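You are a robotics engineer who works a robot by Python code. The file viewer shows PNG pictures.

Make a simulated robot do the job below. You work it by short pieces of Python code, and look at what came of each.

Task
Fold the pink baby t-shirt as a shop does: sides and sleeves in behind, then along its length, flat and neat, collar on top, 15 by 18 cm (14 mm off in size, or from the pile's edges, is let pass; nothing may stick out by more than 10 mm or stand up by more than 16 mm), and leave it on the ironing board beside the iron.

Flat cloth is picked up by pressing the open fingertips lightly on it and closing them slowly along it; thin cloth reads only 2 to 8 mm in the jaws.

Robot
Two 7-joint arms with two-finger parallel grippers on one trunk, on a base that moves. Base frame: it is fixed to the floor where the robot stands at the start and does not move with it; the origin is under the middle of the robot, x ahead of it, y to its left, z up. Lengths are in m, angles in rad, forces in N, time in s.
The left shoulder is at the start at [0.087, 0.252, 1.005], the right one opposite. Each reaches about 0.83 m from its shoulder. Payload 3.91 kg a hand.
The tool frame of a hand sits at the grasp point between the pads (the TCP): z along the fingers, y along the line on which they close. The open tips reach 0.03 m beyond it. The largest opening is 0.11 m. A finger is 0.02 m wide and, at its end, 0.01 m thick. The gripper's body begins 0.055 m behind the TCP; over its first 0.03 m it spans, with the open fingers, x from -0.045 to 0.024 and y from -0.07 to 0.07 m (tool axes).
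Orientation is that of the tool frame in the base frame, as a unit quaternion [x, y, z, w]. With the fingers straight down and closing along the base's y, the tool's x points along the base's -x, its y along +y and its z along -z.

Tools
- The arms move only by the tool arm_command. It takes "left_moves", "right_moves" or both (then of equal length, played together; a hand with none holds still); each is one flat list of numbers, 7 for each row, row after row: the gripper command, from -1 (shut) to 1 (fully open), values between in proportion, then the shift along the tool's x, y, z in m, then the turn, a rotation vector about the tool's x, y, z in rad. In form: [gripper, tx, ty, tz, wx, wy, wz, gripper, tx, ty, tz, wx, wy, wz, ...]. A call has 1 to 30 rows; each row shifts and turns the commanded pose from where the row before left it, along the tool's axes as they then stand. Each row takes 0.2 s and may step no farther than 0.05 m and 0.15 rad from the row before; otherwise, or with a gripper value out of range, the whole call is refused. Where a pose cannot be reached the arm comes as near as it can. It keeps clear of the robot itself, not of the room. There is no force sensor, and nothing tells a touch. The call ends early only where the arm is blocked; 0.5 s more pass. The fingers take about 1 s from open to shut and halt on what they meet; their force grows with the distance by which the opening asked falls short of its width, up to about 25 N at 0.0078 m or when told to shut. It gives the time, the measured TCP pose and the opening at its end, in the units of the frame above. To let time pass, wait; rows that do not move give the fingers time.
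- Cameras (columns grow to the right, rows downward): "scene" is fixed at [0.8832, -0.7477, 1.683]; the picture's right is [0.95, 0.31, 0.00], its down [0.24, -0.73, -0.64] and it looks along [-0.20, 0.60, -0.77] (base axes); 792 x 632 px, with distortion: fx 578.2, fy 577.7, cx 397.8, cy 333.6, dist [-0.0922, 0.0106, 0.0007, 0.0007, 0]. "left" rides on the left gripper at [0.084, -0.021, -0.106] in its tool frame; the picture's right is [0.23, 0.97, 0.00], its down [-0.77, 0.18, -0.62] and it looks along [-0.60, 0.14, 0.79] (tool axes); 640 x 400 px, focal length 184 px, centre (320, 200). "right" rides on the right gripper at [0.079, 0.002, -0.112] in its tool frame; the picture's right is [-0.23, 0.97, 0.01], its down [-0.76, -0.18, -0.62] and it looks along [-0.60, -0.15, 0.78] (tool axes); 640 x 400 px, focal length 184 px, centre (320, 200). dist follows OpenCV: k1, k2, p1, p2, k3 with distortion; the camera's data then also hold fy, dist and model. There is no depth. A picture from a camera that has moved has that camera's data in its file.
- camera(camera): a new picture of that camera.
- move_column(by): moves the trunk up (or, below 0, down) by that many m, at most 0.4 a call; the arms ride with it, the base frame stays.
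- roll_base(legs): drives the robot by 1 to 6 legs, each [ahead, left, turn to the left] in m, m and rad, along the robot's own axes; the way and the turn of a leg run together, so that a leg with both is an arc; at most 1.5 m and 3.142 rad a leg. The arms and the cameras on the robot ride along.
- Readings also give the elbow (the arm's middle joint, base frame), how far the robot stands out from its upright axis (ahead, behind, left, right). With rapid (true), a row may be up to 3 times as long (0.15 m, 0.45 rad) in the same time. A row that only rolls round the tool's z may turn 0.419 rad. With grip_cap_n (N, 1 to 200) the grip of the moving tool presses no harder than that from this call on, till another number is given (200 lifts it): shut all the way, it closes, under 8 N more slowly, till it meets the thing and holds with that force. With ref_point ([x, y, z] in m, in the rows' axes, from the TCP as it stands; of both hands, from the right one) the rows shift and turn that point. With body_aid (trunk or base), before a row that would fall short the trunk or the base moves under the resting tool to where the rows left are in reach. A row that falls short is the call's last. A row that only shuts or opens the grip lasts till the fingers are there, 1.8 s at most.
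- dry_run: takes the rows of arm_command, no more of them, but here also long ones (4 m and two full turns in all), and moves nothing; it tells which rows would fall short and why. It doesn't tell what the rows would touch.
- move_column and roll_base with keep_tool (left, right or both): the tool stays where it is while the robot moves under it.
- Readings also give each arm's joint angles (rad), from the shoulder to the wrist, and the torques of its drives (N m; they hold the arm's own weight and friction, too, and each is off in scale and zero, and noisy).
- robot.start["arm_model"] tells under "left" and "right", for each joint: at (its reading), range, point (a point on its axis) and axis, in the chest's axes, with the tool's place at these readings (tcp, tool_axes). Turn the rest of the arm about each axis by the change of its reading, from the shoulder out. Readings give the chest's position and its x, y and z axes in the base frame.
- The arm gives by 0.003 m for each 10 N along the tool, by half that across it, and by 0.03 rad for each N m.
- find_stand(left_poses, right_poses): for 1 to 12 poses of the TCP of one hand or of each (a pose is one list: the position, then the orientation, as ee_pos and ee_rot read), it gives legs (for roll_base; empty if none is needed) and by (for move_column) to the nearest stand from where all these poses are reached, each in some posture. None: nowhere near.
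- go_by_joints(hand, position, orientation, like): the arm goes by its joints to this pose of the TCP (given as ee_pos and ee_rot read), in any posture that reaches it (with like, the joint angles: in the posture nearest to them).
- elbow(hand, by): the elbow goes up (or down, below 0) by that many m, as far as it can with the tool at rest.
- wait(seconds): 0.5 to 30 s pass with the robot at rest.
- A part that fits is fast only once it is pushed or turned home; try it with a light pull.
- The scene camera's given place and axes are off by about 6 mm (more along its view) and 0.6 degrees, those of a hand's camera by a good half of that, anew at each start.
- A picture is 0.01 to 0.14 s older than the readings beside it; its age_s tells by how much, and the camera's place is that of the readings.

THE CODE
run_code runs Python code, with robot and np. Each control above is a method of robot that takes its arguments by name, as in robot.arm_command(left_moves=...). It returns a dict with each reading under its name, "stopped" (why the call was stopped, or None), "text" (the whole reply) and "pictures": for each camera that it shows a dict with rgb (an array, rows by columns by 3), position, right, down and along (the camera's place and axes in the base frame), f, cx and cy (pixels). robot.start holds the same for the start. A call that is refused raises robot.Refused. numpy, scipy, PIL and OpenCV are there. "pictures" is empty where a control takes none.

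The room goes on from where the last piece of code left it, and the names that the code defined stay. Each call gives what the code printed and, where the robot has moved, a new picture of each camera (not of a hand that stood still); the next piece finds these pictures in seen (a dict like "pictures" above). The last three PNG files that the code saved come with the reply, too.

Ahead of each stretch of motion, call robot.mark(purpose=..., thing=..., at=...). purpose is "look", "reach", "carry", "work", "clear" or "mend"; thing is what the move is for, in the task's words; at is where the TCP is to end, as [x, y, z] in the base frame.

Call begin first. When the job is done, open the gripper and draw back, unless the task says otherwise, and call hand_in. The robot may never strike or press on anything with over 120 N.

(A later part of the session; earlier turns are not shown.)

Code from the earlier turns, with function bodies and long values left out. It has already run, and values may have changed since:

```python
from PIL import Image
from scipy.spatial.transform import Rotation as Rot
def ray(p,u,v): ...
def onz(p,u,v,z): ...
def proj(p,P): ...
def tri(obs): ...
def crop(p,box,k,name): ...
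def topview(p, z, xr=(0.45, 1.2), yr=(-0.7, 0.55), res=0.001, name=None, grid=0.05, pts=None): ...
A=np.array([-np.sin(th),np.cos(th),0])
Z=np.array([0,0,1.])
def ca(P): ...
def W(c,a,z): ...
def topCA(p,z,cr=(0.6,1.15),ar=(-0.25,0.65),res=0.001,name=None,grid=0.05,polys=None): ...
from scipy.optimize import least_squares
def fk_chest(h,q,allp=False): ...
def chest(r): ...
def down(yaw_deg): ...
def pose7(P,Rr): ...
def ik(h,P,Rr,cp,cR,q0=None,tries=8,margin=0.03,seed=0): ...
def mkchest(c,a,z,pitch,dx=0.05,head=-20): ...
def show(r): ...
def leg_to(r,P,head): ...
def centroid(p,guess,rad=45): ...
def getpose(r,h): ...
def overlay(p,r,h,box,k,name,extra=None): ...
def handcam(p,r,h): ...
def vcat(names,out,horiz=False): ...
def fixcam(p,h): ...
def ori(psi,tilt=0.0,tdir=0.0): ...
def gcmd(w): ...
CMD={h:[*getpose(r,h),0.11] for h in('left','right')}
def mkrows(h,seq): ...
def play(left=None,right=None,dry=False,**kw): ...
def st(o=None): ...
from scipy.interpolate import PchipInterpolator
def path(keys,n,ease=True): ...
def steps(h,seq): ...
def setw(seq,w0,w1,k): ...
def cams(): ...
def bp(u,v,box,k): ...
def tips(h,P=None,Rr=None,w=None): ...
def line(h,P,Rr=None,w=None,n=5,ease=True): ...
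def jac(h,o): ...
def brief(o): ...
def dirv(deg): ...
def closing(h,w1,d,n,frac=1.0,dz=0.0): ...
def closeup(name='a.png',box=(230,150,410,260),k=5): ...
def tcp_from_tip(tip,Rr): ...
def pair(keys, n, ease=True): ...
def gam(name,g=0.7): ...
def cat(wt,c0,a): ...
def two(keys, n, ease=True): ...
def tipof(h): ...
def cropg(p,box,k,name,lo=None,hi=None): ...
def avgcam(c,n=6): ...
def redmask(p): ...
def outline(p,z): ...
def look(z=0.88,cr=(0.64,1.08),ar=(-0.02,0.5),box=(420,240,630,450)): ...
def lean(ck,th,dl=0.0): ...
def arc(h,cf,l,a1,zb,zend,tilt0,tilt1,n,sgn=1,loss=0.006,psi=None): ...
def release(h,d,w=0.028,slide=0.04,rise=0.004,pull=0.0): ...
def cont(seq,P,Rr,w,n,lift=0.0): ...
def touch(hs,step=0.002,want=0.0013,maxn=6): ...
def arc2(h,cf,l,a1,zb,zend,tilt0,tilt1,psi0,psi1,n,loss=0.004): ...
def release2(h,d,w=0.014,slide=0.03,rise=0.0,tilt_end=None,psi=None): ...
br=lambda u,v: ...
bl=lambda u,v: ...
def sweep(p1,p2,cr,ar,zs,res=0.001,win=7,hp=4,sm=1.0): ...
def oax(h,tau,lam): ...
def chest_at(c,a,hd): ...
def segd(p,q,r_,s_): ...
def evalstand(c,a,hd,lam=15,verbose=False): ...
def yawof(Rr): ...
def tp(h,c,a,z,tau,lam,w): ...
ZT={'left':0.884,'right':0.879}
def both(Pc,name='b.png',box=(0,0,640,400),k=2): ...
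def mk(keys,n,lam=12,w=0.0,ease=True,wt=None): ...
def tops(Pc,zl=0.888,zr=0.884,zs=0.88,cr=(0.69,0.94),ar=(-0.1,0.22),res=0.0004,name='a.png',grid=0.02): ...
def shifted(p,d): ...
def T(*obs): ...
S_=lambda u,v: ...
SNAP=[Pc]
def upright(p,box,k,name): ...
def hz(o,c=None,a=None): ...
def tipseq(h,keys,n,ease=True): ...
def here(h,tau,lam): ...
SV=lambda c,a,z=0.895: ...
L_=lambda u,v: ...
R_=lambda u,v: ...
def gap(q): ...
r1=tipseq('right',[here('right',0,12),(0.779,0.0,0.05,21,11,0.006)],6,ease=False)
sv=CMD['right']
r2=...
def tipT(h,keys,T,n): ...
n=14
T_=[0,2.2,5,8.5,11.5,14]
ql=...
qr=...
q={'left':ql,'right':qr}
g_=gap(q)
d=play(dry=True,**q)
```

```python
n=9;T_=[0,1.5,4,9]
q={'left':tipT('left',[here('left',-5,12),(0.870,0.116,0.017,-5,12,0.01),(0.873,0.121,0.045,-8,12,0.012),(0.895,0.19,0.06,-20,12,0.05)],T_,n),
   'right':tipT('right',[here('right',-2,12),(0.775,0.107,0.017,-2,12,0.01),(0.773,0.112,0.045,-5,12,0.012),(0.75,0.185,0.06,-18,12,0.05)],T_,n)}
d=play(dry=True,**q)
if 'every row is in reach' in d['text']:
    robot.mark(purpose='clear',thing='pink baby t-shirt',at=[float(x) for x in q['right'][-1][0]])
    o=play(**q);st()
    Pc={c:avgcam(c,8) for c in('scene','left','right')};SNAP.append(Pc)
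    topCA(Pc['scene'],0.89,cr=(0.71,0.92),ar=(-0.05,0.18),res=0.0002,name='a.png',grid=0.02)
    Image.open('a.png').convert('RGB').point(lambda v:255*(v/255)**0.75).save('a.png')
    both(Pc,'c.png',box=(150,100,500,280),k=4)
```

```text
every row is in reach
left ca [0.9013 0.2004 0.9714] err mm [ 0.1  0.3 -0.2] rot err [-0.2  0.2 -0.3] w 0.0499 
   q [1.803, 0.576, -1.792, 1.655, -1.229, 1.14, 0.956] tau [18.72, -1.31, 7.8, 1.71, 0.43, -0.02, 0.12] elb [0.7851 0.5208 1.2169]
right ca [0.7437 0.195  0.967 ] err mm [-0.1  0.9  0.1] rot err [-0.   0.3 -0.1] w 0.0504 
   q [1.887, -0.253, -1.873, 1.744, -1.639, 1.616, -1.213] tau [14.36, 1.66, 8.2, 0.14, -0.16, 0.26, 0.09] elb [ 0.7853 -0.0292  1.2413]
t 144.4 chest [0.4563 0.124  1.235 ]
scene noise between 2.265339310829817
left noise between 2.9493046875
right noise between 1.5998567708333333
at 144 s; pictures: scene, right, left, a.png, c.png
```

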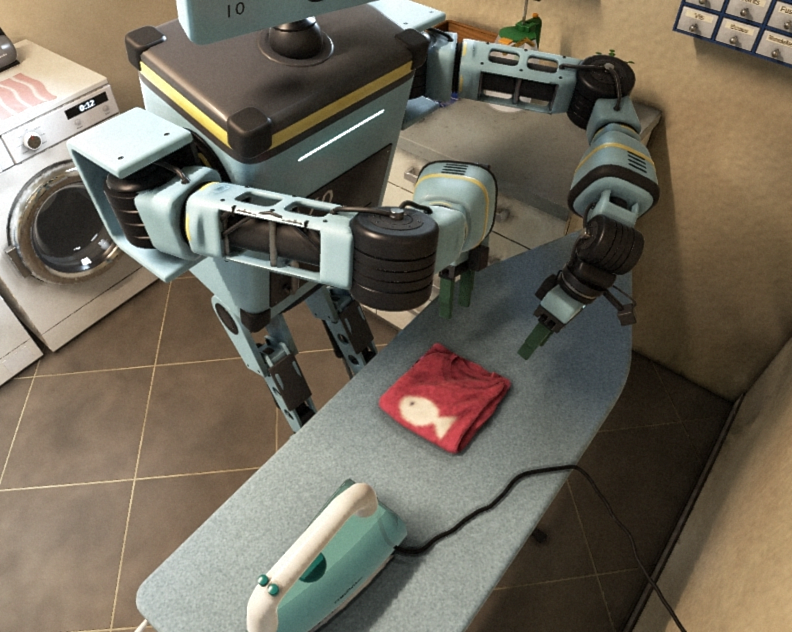

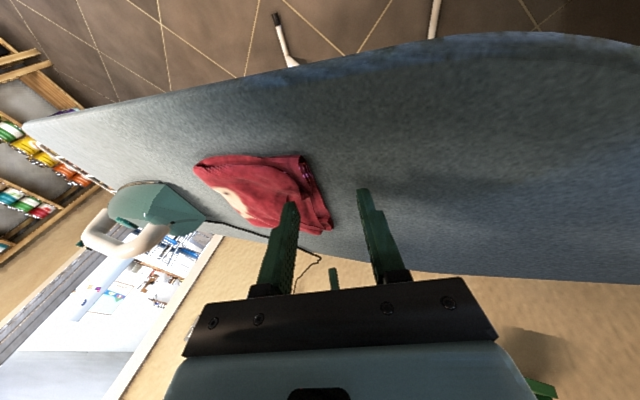

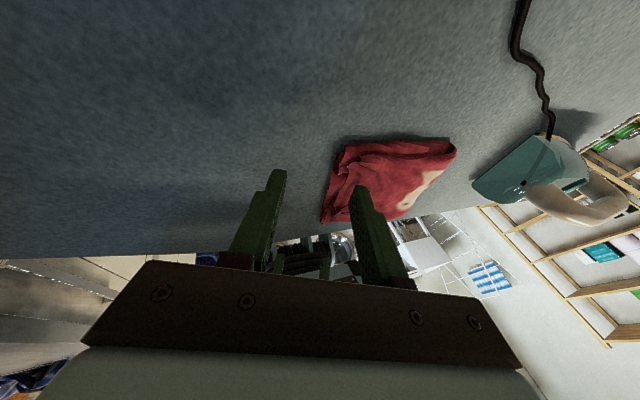

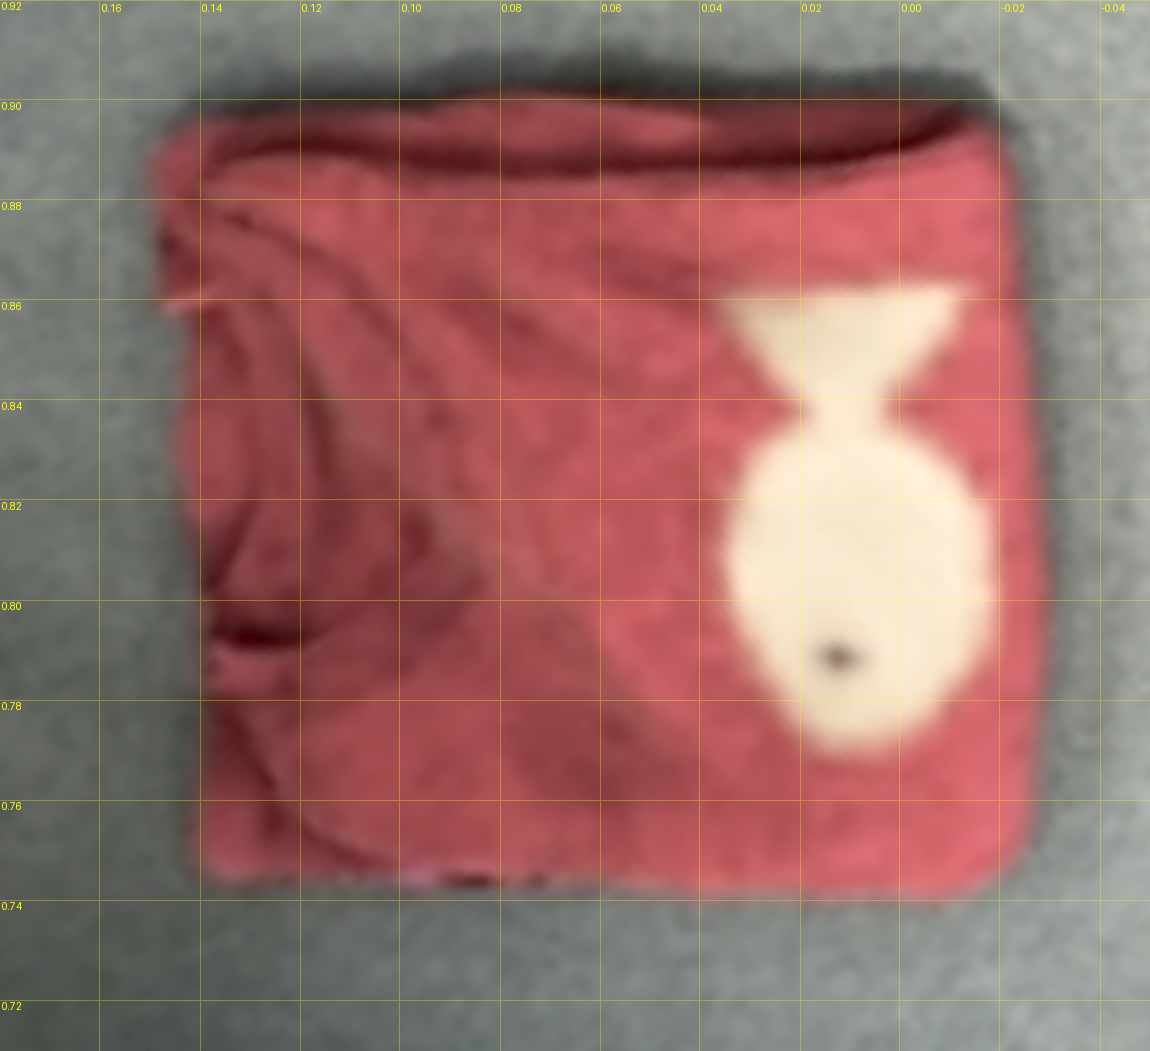

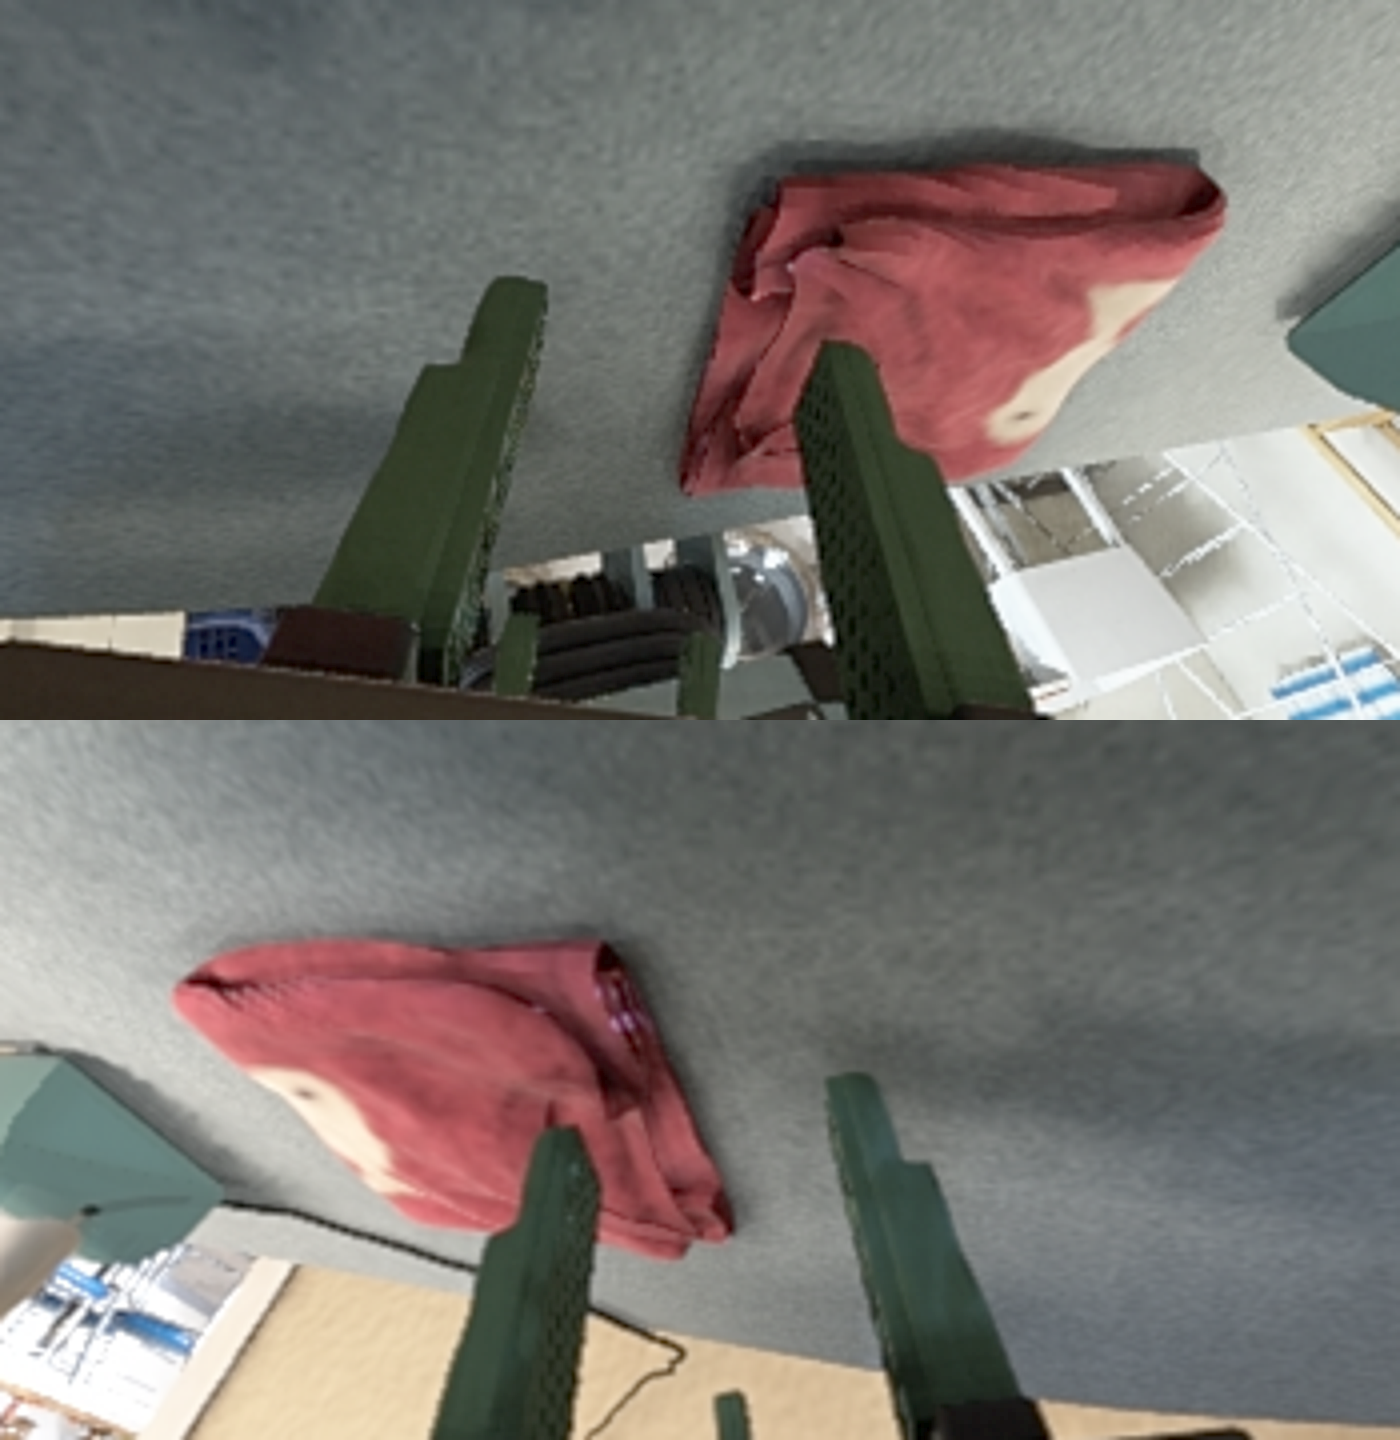

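```python
bl_=(310,130,465,230);br_=(185,145,345,245)
upright(Pc['left'],bl_,9,'b.png');upright(Pc['right'],br_,9,'c.png')
cropg(Pc['scene'],(370,335,520,460),9,'a.png');bs=(370,335,520,460)
for h in('left','right'):print(h,ca(Pc[h]['position']))
print(ca(Pc['scene']['position']))
```

```text
left [0.9977 0.2407 1.0298]
right [0.6277 0.2343 1.0289]
[ 1.0857 -0.4005  1.683 ]
at 144 s; pictures: b.png, c.png, a.png
```

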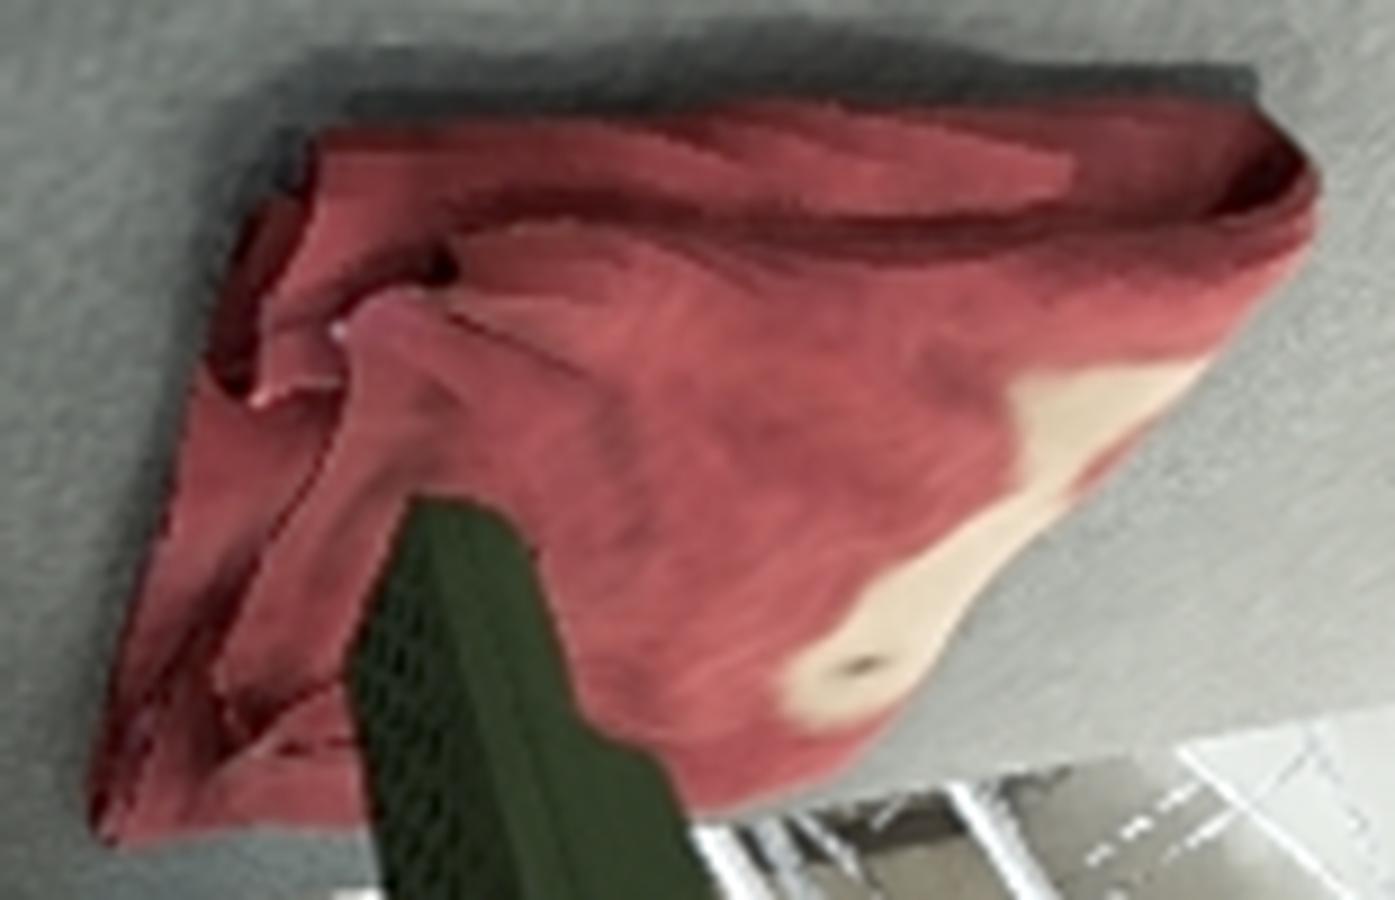

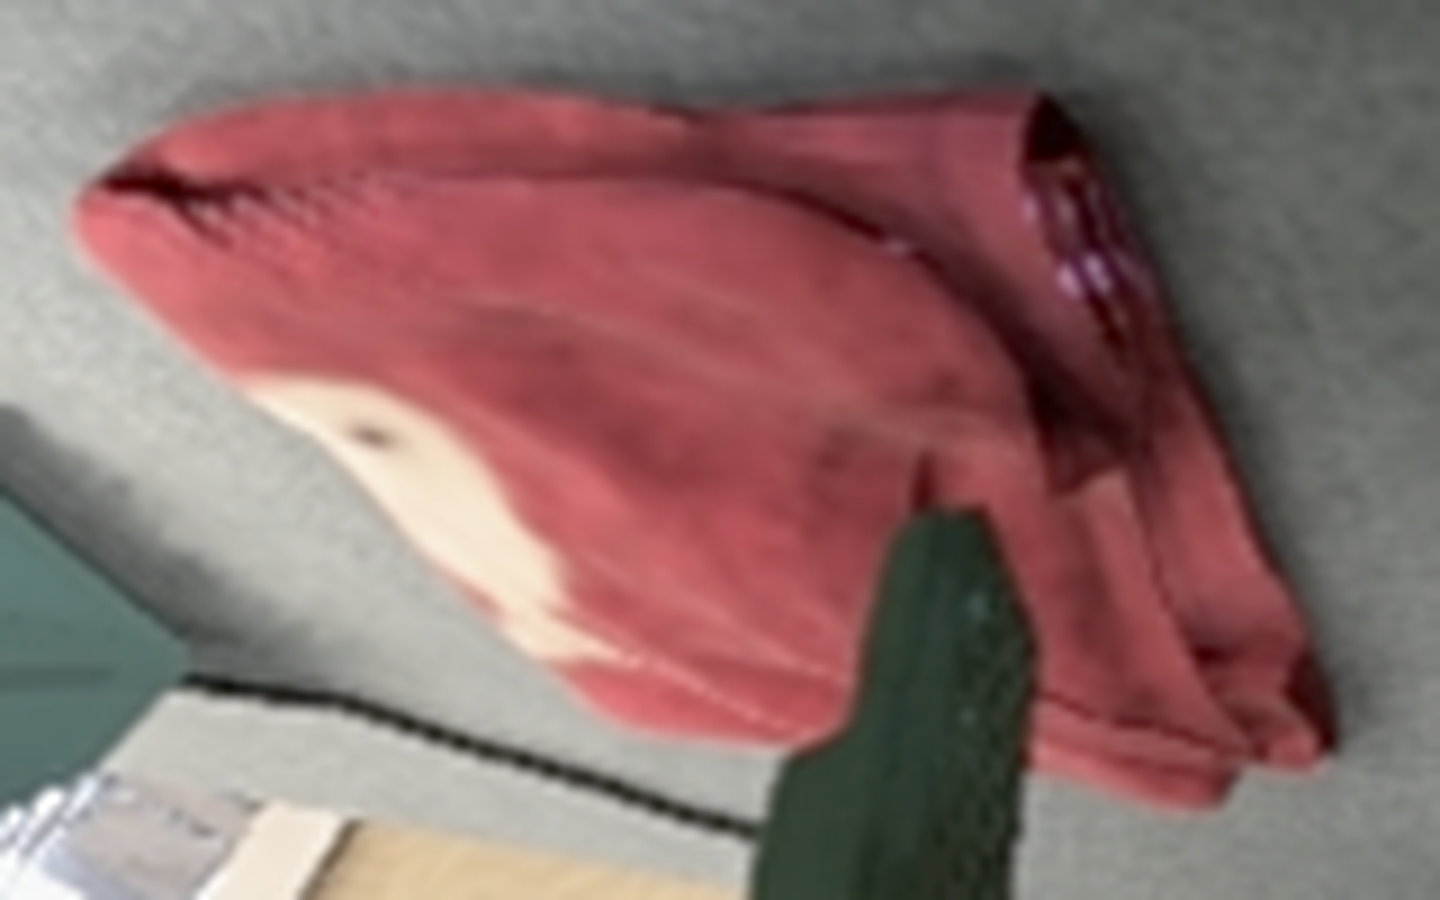

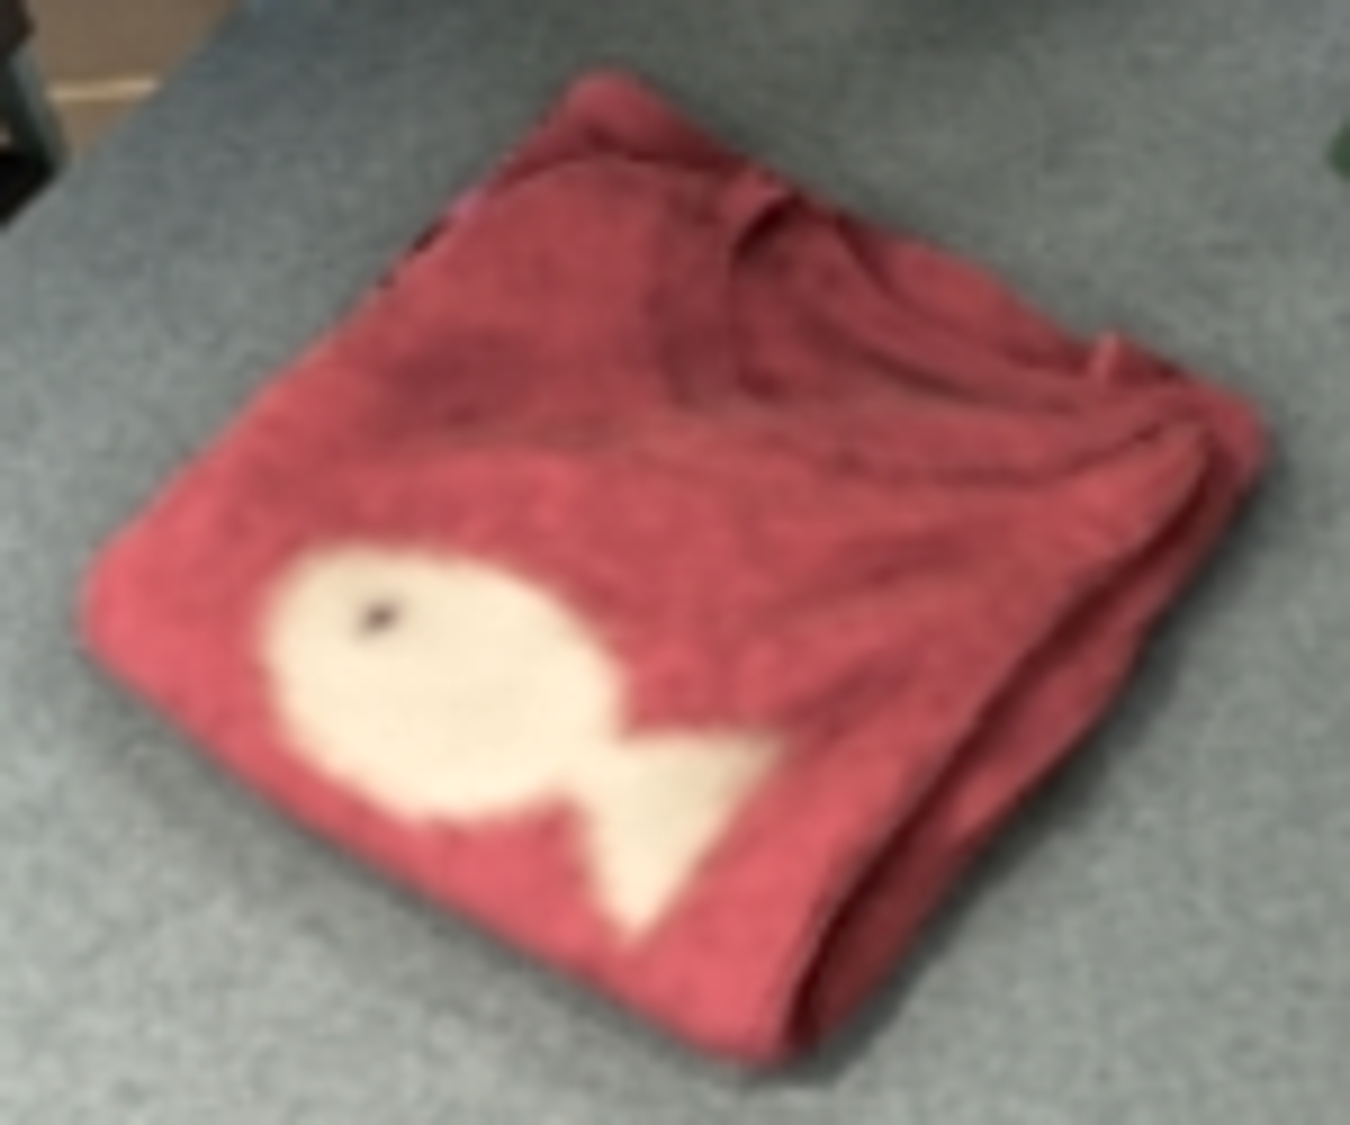

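```python
PS=Pc['scene']
feats={
 'eye':dict(S=(378,617),L=(860,665),R=(372,435)),
 'tail collar tip':dict(S=(790,735),L=(1005,378),R=(642,662)),
 'notch':dict(S=(622,738),L=(1025,487),R=(545,603)),
 'near hem corner':dict(S=(578,85),L=(112,843),R=(1035,100)),
 'far flap hem corner':dict(S=(1118,335),L=(255,403),R=(1310,765)),
 'far hem corner':dict(S=(1255,460),L=(318,140)),
 'far shoulder':dict(S=(1200,428),L=(447,240),R=(1225,800)),
 'far collar tip':dict(L=(338,328),R=(1262,752)),
 'near back collar':dict(L=(220,680),R=(1122,478)),
 'near neck':dict(S=(735,255),R=(925,455)),
 'far loop':dict(S=(800,1040),L=(1312,170)),
 'near loop':dict(S=(90,590),R=(80,205)),
}
def camsfit(x):
    out={'S':PS}
    for k,h,o_,dz in(('L','left',0,-0.009),('R','right',6,-0.004)):
        p=shifted(Pc[h],(x[o_],x[o_+1],x[o_+2]+dz));Rr=Rot.from_rotvec(x[o_+3:o_+6])
        for n_ in('right','down','along'):p[n_]=Rr.apply(p[n_])
        out[k]=p
    return out
BX={'S':bs,'L':bl_,'R':br_}
def res(x,pr=False):
    cs=camsfit(x);r=[]
    for nme,f in feats.items():
        X,e=tri([(cs[k],*bp(*uv,BX[k],9)) for k,uv in f.items()])
        for k,uv in f.items():
            o_,d=ray(cs[k],*bp(*uv,BX[k],9));r+=list(np.cross(X-o_,d)/0.0012)
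        if pr:print(nme.ljust(22),ca(X)[:2],'h %.1f'%((X[2]-0.875)*1000),np.round(np.array(e)*1000,1))
    return np.r_[r,x/np.array([.003,.003,.002,.008,.008,.008]*2)]
res(np.zeros(12),True)
fit=least_squares(res,np.zeros(12),loss='soft_l1');print(fit.x.round(4));res(fit.x,True)
CS=camsfit(fit.x)
```

```text
eye                    [0.7946 0.0063] h 23.4 [3.2 3.1 2.1]
tail collar tip        [0.8635 0.0275] h 23.0 [5.2 4.2 5. ]
notch                  [0.8435 0.0111] h 24.6 [3.5 4.2 2.8]
near hem corner        [0.7426 0.1381] h 6.3 [2.  4.8 4.4]
far flap hem corner    [0.8657 0.1503] h 19.4 [7.2 2.8 7.2]
far hem corner         [0.894  0.1451] h 5.2 [1.8 1.8]
far shoulder           [0.8888 0.1344] h 20.2 [4.6 4.4 1.3]
far collar tip         [0.8788 0.1425] h 16.5 [1.6 1.6]
near back collar       [0.8054 0.1355] h 14.2 [2.5 2.5]
near neck              [0.7934 0.1138] h 20.9 [1.2 1.2]
far loop               [ 0.8975 -0.0111] h 14.3 [1.3 1.3]
near loop              [ 0.7466 -0.0162] h 18.0 [1.6 1.6]
[-0.0037  0.0029  0.0006  0.0009 -0.0031 -0.0081  0.0007 -0.0017 -0.0001 -0.0039  0.0158  0.0056]
eye                    [0.7918 0.0087] h 23.3 [0.9 0.3 1. ]
tail collar tip        [0.8605 0.0294] h 22.3 [4.6 2.3 5.5]
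notch                  [0.8405 0.0131] h 24.1 [0.8 1.3 1.3]
near hem corner        [0.7403 0.1399] h 6.3 [0.4 1.4 1.4]
far flap hem corner    [0.8626 0.1518] h 18.1 [5.8 0.9 5.6]
far hem corner         [0.8913 0.1477] h 3.4 [0.5 0.5]
far shoulder           [0.8857 0.1357] h 18.8 [2.  2.1 0.7]
far collar tip         [0.873 0.144] h 15.7 [0.1 0.1]
near back collar       [0.8001 0.1379] h 14.8 [0.3 0.3]
near neck              [0.7928 0.1132] h 20.6 [2.2 2.2]
far loop               [ 0.8942 -0.0092] h 12.5 [1.5 1.5]
near loop              [ 0.7467 -0.0169] h 19.2 [1.2 1.2]
at 144 s; pictures: none, as the robot has not moved
```

```python
n=14;T_=[0,5,9.5,12.5,14]
ql=tipT('left',[here('left',-20,12),(0.921,0.115,0.05,-9,6,0.05),(0.924,0.052,0.028,-1,1,0.05),(0.921,0.045,0.006,0,0,0.05),(0.917,0.045,0.002,0,0,0.05)],T_,n)
qr=tipT('right',[here('right',-18,12),(0.718,0.11,0.05,-8,6,0.045),(0.714,0.046,0.028,-1,1,0.038),(0.717,0.039,0.006,0,0,0.038),(0.721,0.039,0.002,0,0,0.038)],T_,n)
ql+=[tp('left',c,0.045,ZT['left']+0.002,0,0,0.05) for c in(0.912,0.907,0.903,0.9005,0.900)]
qr+=[tp('right',c,0.039,ZT['right']+0.002,0,0,0.038) for c in(0.7255,0.730,0.7335,0.7355,0.736)]
q={'left':ql,'right':qr}
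g_=gap(q);print(min(g_),steps('left',ql),steps('right',qr))
d=play(dry=True,**q)
if 'every row is in reach' in d['text'] and min(g_)>0.018:
    robot.mark(purpose='work',thing='sides of the pink baby t-shirt',at=[float(x) for x in q['right'][-1][0]])
    o=play(**q);st()
    Pc={c:avgcam(c,3) for c in('scene','left','right')}
    cropg(Pc['scene'],(370,330,520,460),8,'b.png')
    both(Pc,'c.png',box=(140,120,500,290),k=4)
```

```text
0.074 (np.float64(0.0189), np.float64(0.047)) (np.float64(0.0191), np.float64(0.044))
every row is in reach
left ca [0.9006 0.0449 0.9152] err mm [ 0.6 -0.1 -0.8] rot err [-0.1  0.4 -0. ] w 0.0499 
   q [1.82, -0.047, -1.969, 1.304, -1.457, 1.185, 1.363] tau [19.55, -0.71, 6.6, -0.08, 0.11, 0.11, 0.01] elb [0.8137 0.3195 1.217 ]
right ca [0.7353 0.0389 0.9112] err mm [-0.7 -0.1  0.2] rot err [-0.3 -0.2  0.1] w 0.0385 
   q [1.784, 0.41, -1.983, 2.21, -1.869, 1.258, -1.325] tau [15.15, -0.5, 7.13, 1.36, 0.12, -0.05, 0.09] elb [ 0.7778 -0.2478  1.2053]
t 148.4 chest [0.4565 0.1237 1.2349]
scene noise between 2.2572947300004262
left noise between 2.1759361979166667
right noise between 6.520569010416667
at 148 s; pictures: scene, right, left, b.png, c.png
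```

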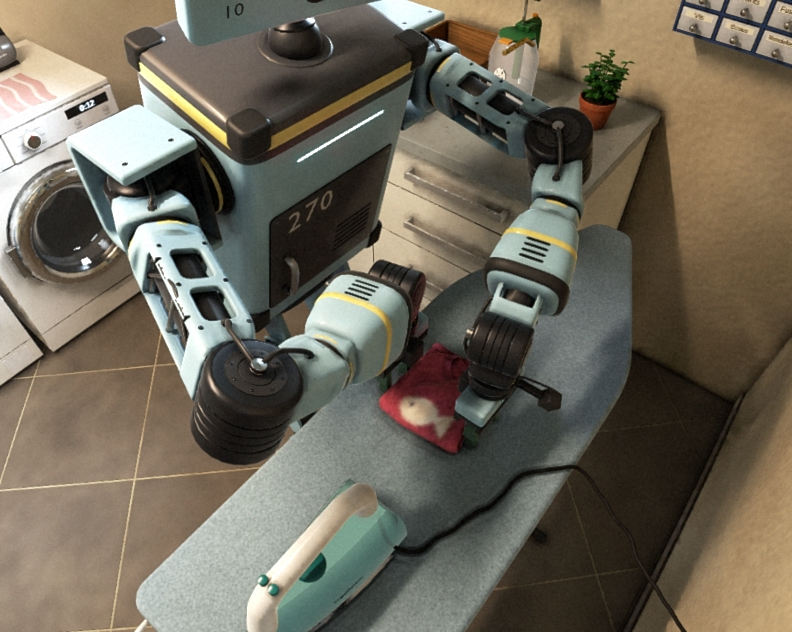

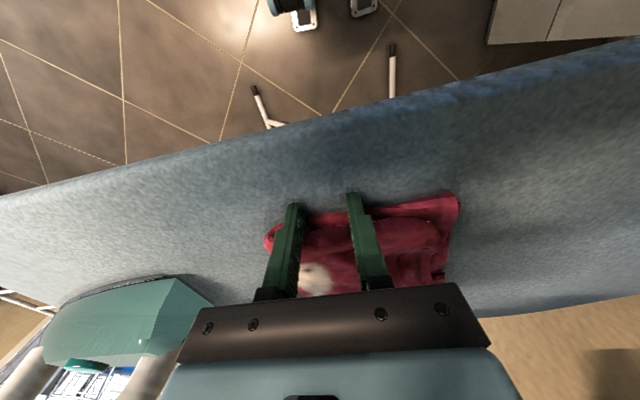

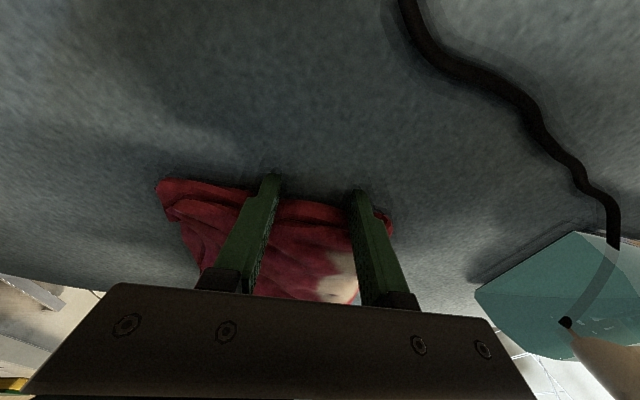

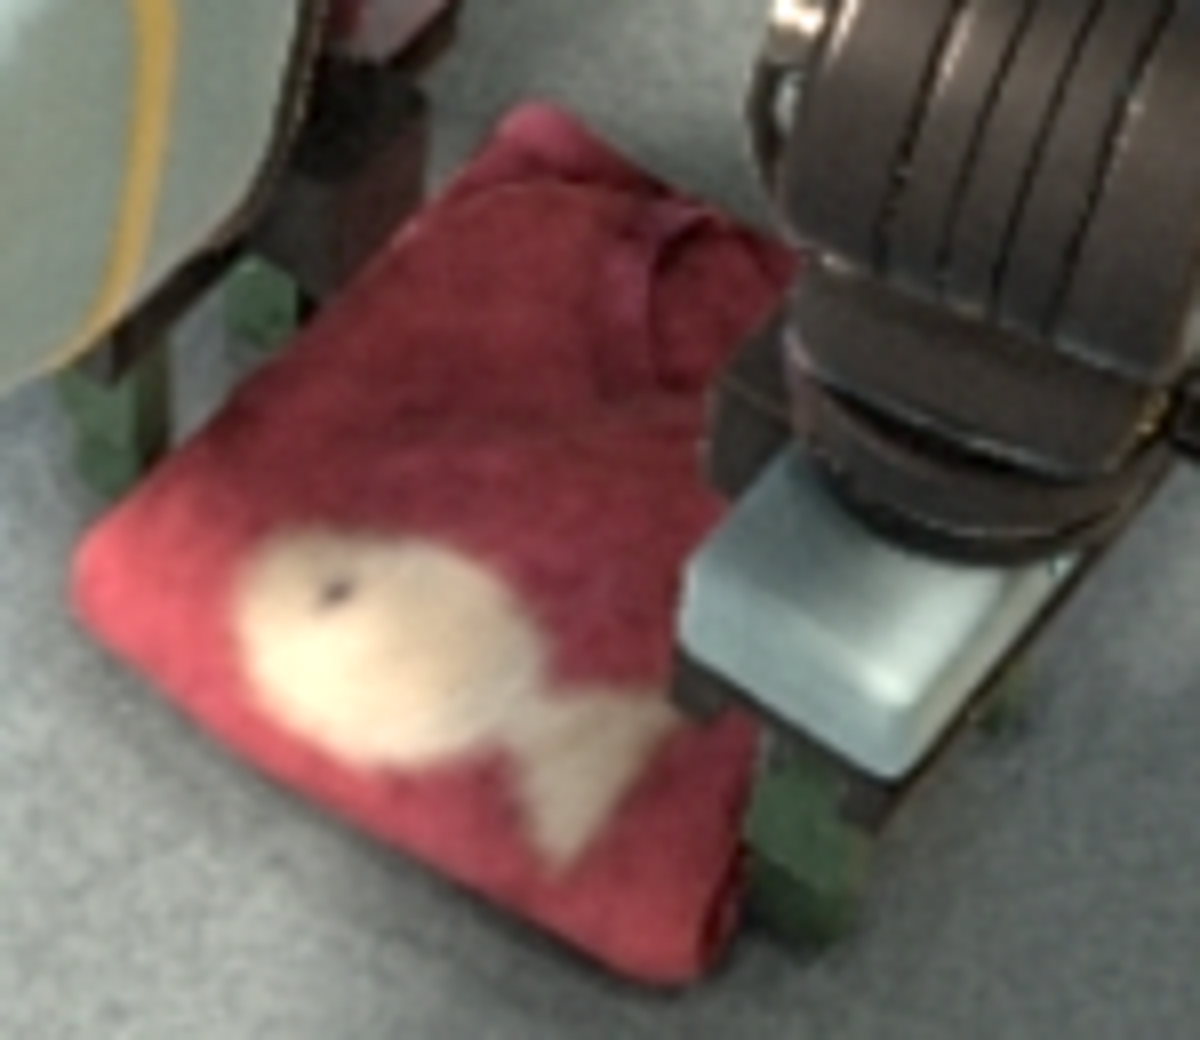

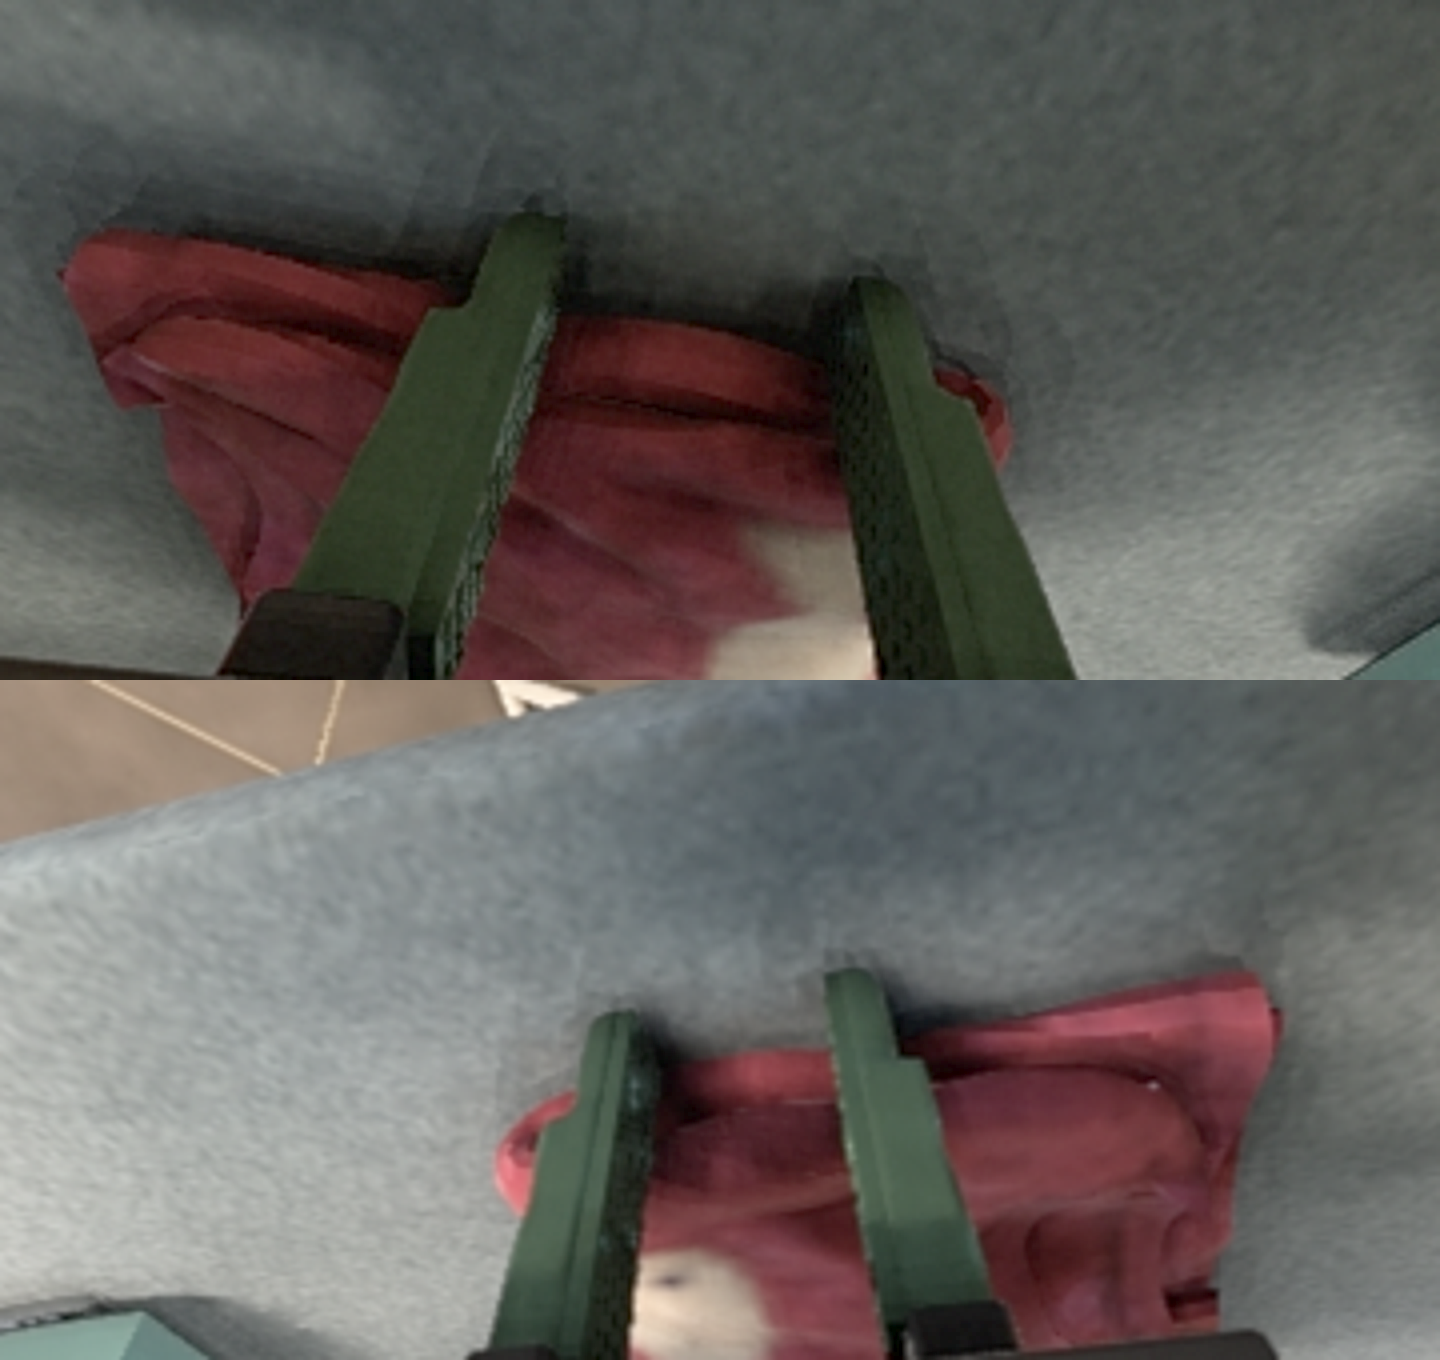

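```python
n=12;T_=[0,2,5,12]
ql=tipT('left',[here('left',0,0),(0.913,0.045,0.005,0,0,0.05),(0.925,0.06,0.045,-2,2,0.06),(0.925,0.20,0.14,-20,8,0.11)],T_,n)
qr=tipT('right',[here('right',0,0),(0.723,0.039,0.005,0,0,0.038),(0.713,0.054,0.045,-2,2,0.05),(0.72,0.18,0.14,-18,8,0.11)],T_,n)
q={'left':ql,'right':qr}
print(min(gap(q)),steps('left',ql),steps('right',qr))
d=play(dry=True,**q)
if 'every row is in reach' in d['text']:
    robot.mark(purpose='clear',thing='pink baby t-shirt',at=[float(x) for x in q['right'][-1][0]])
    o=play(**q);st()
    Pc={c:avgcam(c,8) for c in('scene','left','right')};SNAP.append(Pc)
    topCA(Pc['scene'],0.89,cr=(0.71,0.92),ar=(-0.05,0.18),res=0.0002,name='a.png',grid=0.02)
    Image.open('a.png').convert('RGB').point(lambda v:255*(v/255)**0.75).save('a.png')
    both(Pc,'c.png',box=(150,80,500,260),k=4)
```

```text
0.089 (np.float64(0.0337), np.float64(0.068)) (np.float64(0.0307), np.float64(0.06))
every row is in reach
left ca [0.929  0.2101 1.0505] err mm [-0.2 -0.1 -1.4] rot err [ 0.1  0.1 -0.1] w 0.11 
   q [1.941, 0.6, -1.735, 1.641, -1.175, 1.241, 0.97] tau [19.44, -1.67, 7.67, 0.5, 0.32, -0.11, 0.09] elb [0.7814 0.528  1.2571]
right ca [0.7155 0.1889 1.0474] err mm [-0.3 -0.3  0.1] rot err [-0.   0.1 -0.2] w 0.1096 
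   q [2.039, -0.218, -1.71, 1.836, -1.419, 1.684, -1.176] tau [14.26, 2.76, 8.43, -0.82, -0.06, 0.16, 0.03] elb [ 0.7828 -0.0394  1.2922]
t 151.5 chest [0.4571 0.1237 1.2344]
scene noise between 2.2680383742488175
left noise between 2.2321341145833333
right noise between 6.985645833333334
at 152 s; pictures: scene, right, left, a.png, c.png
```

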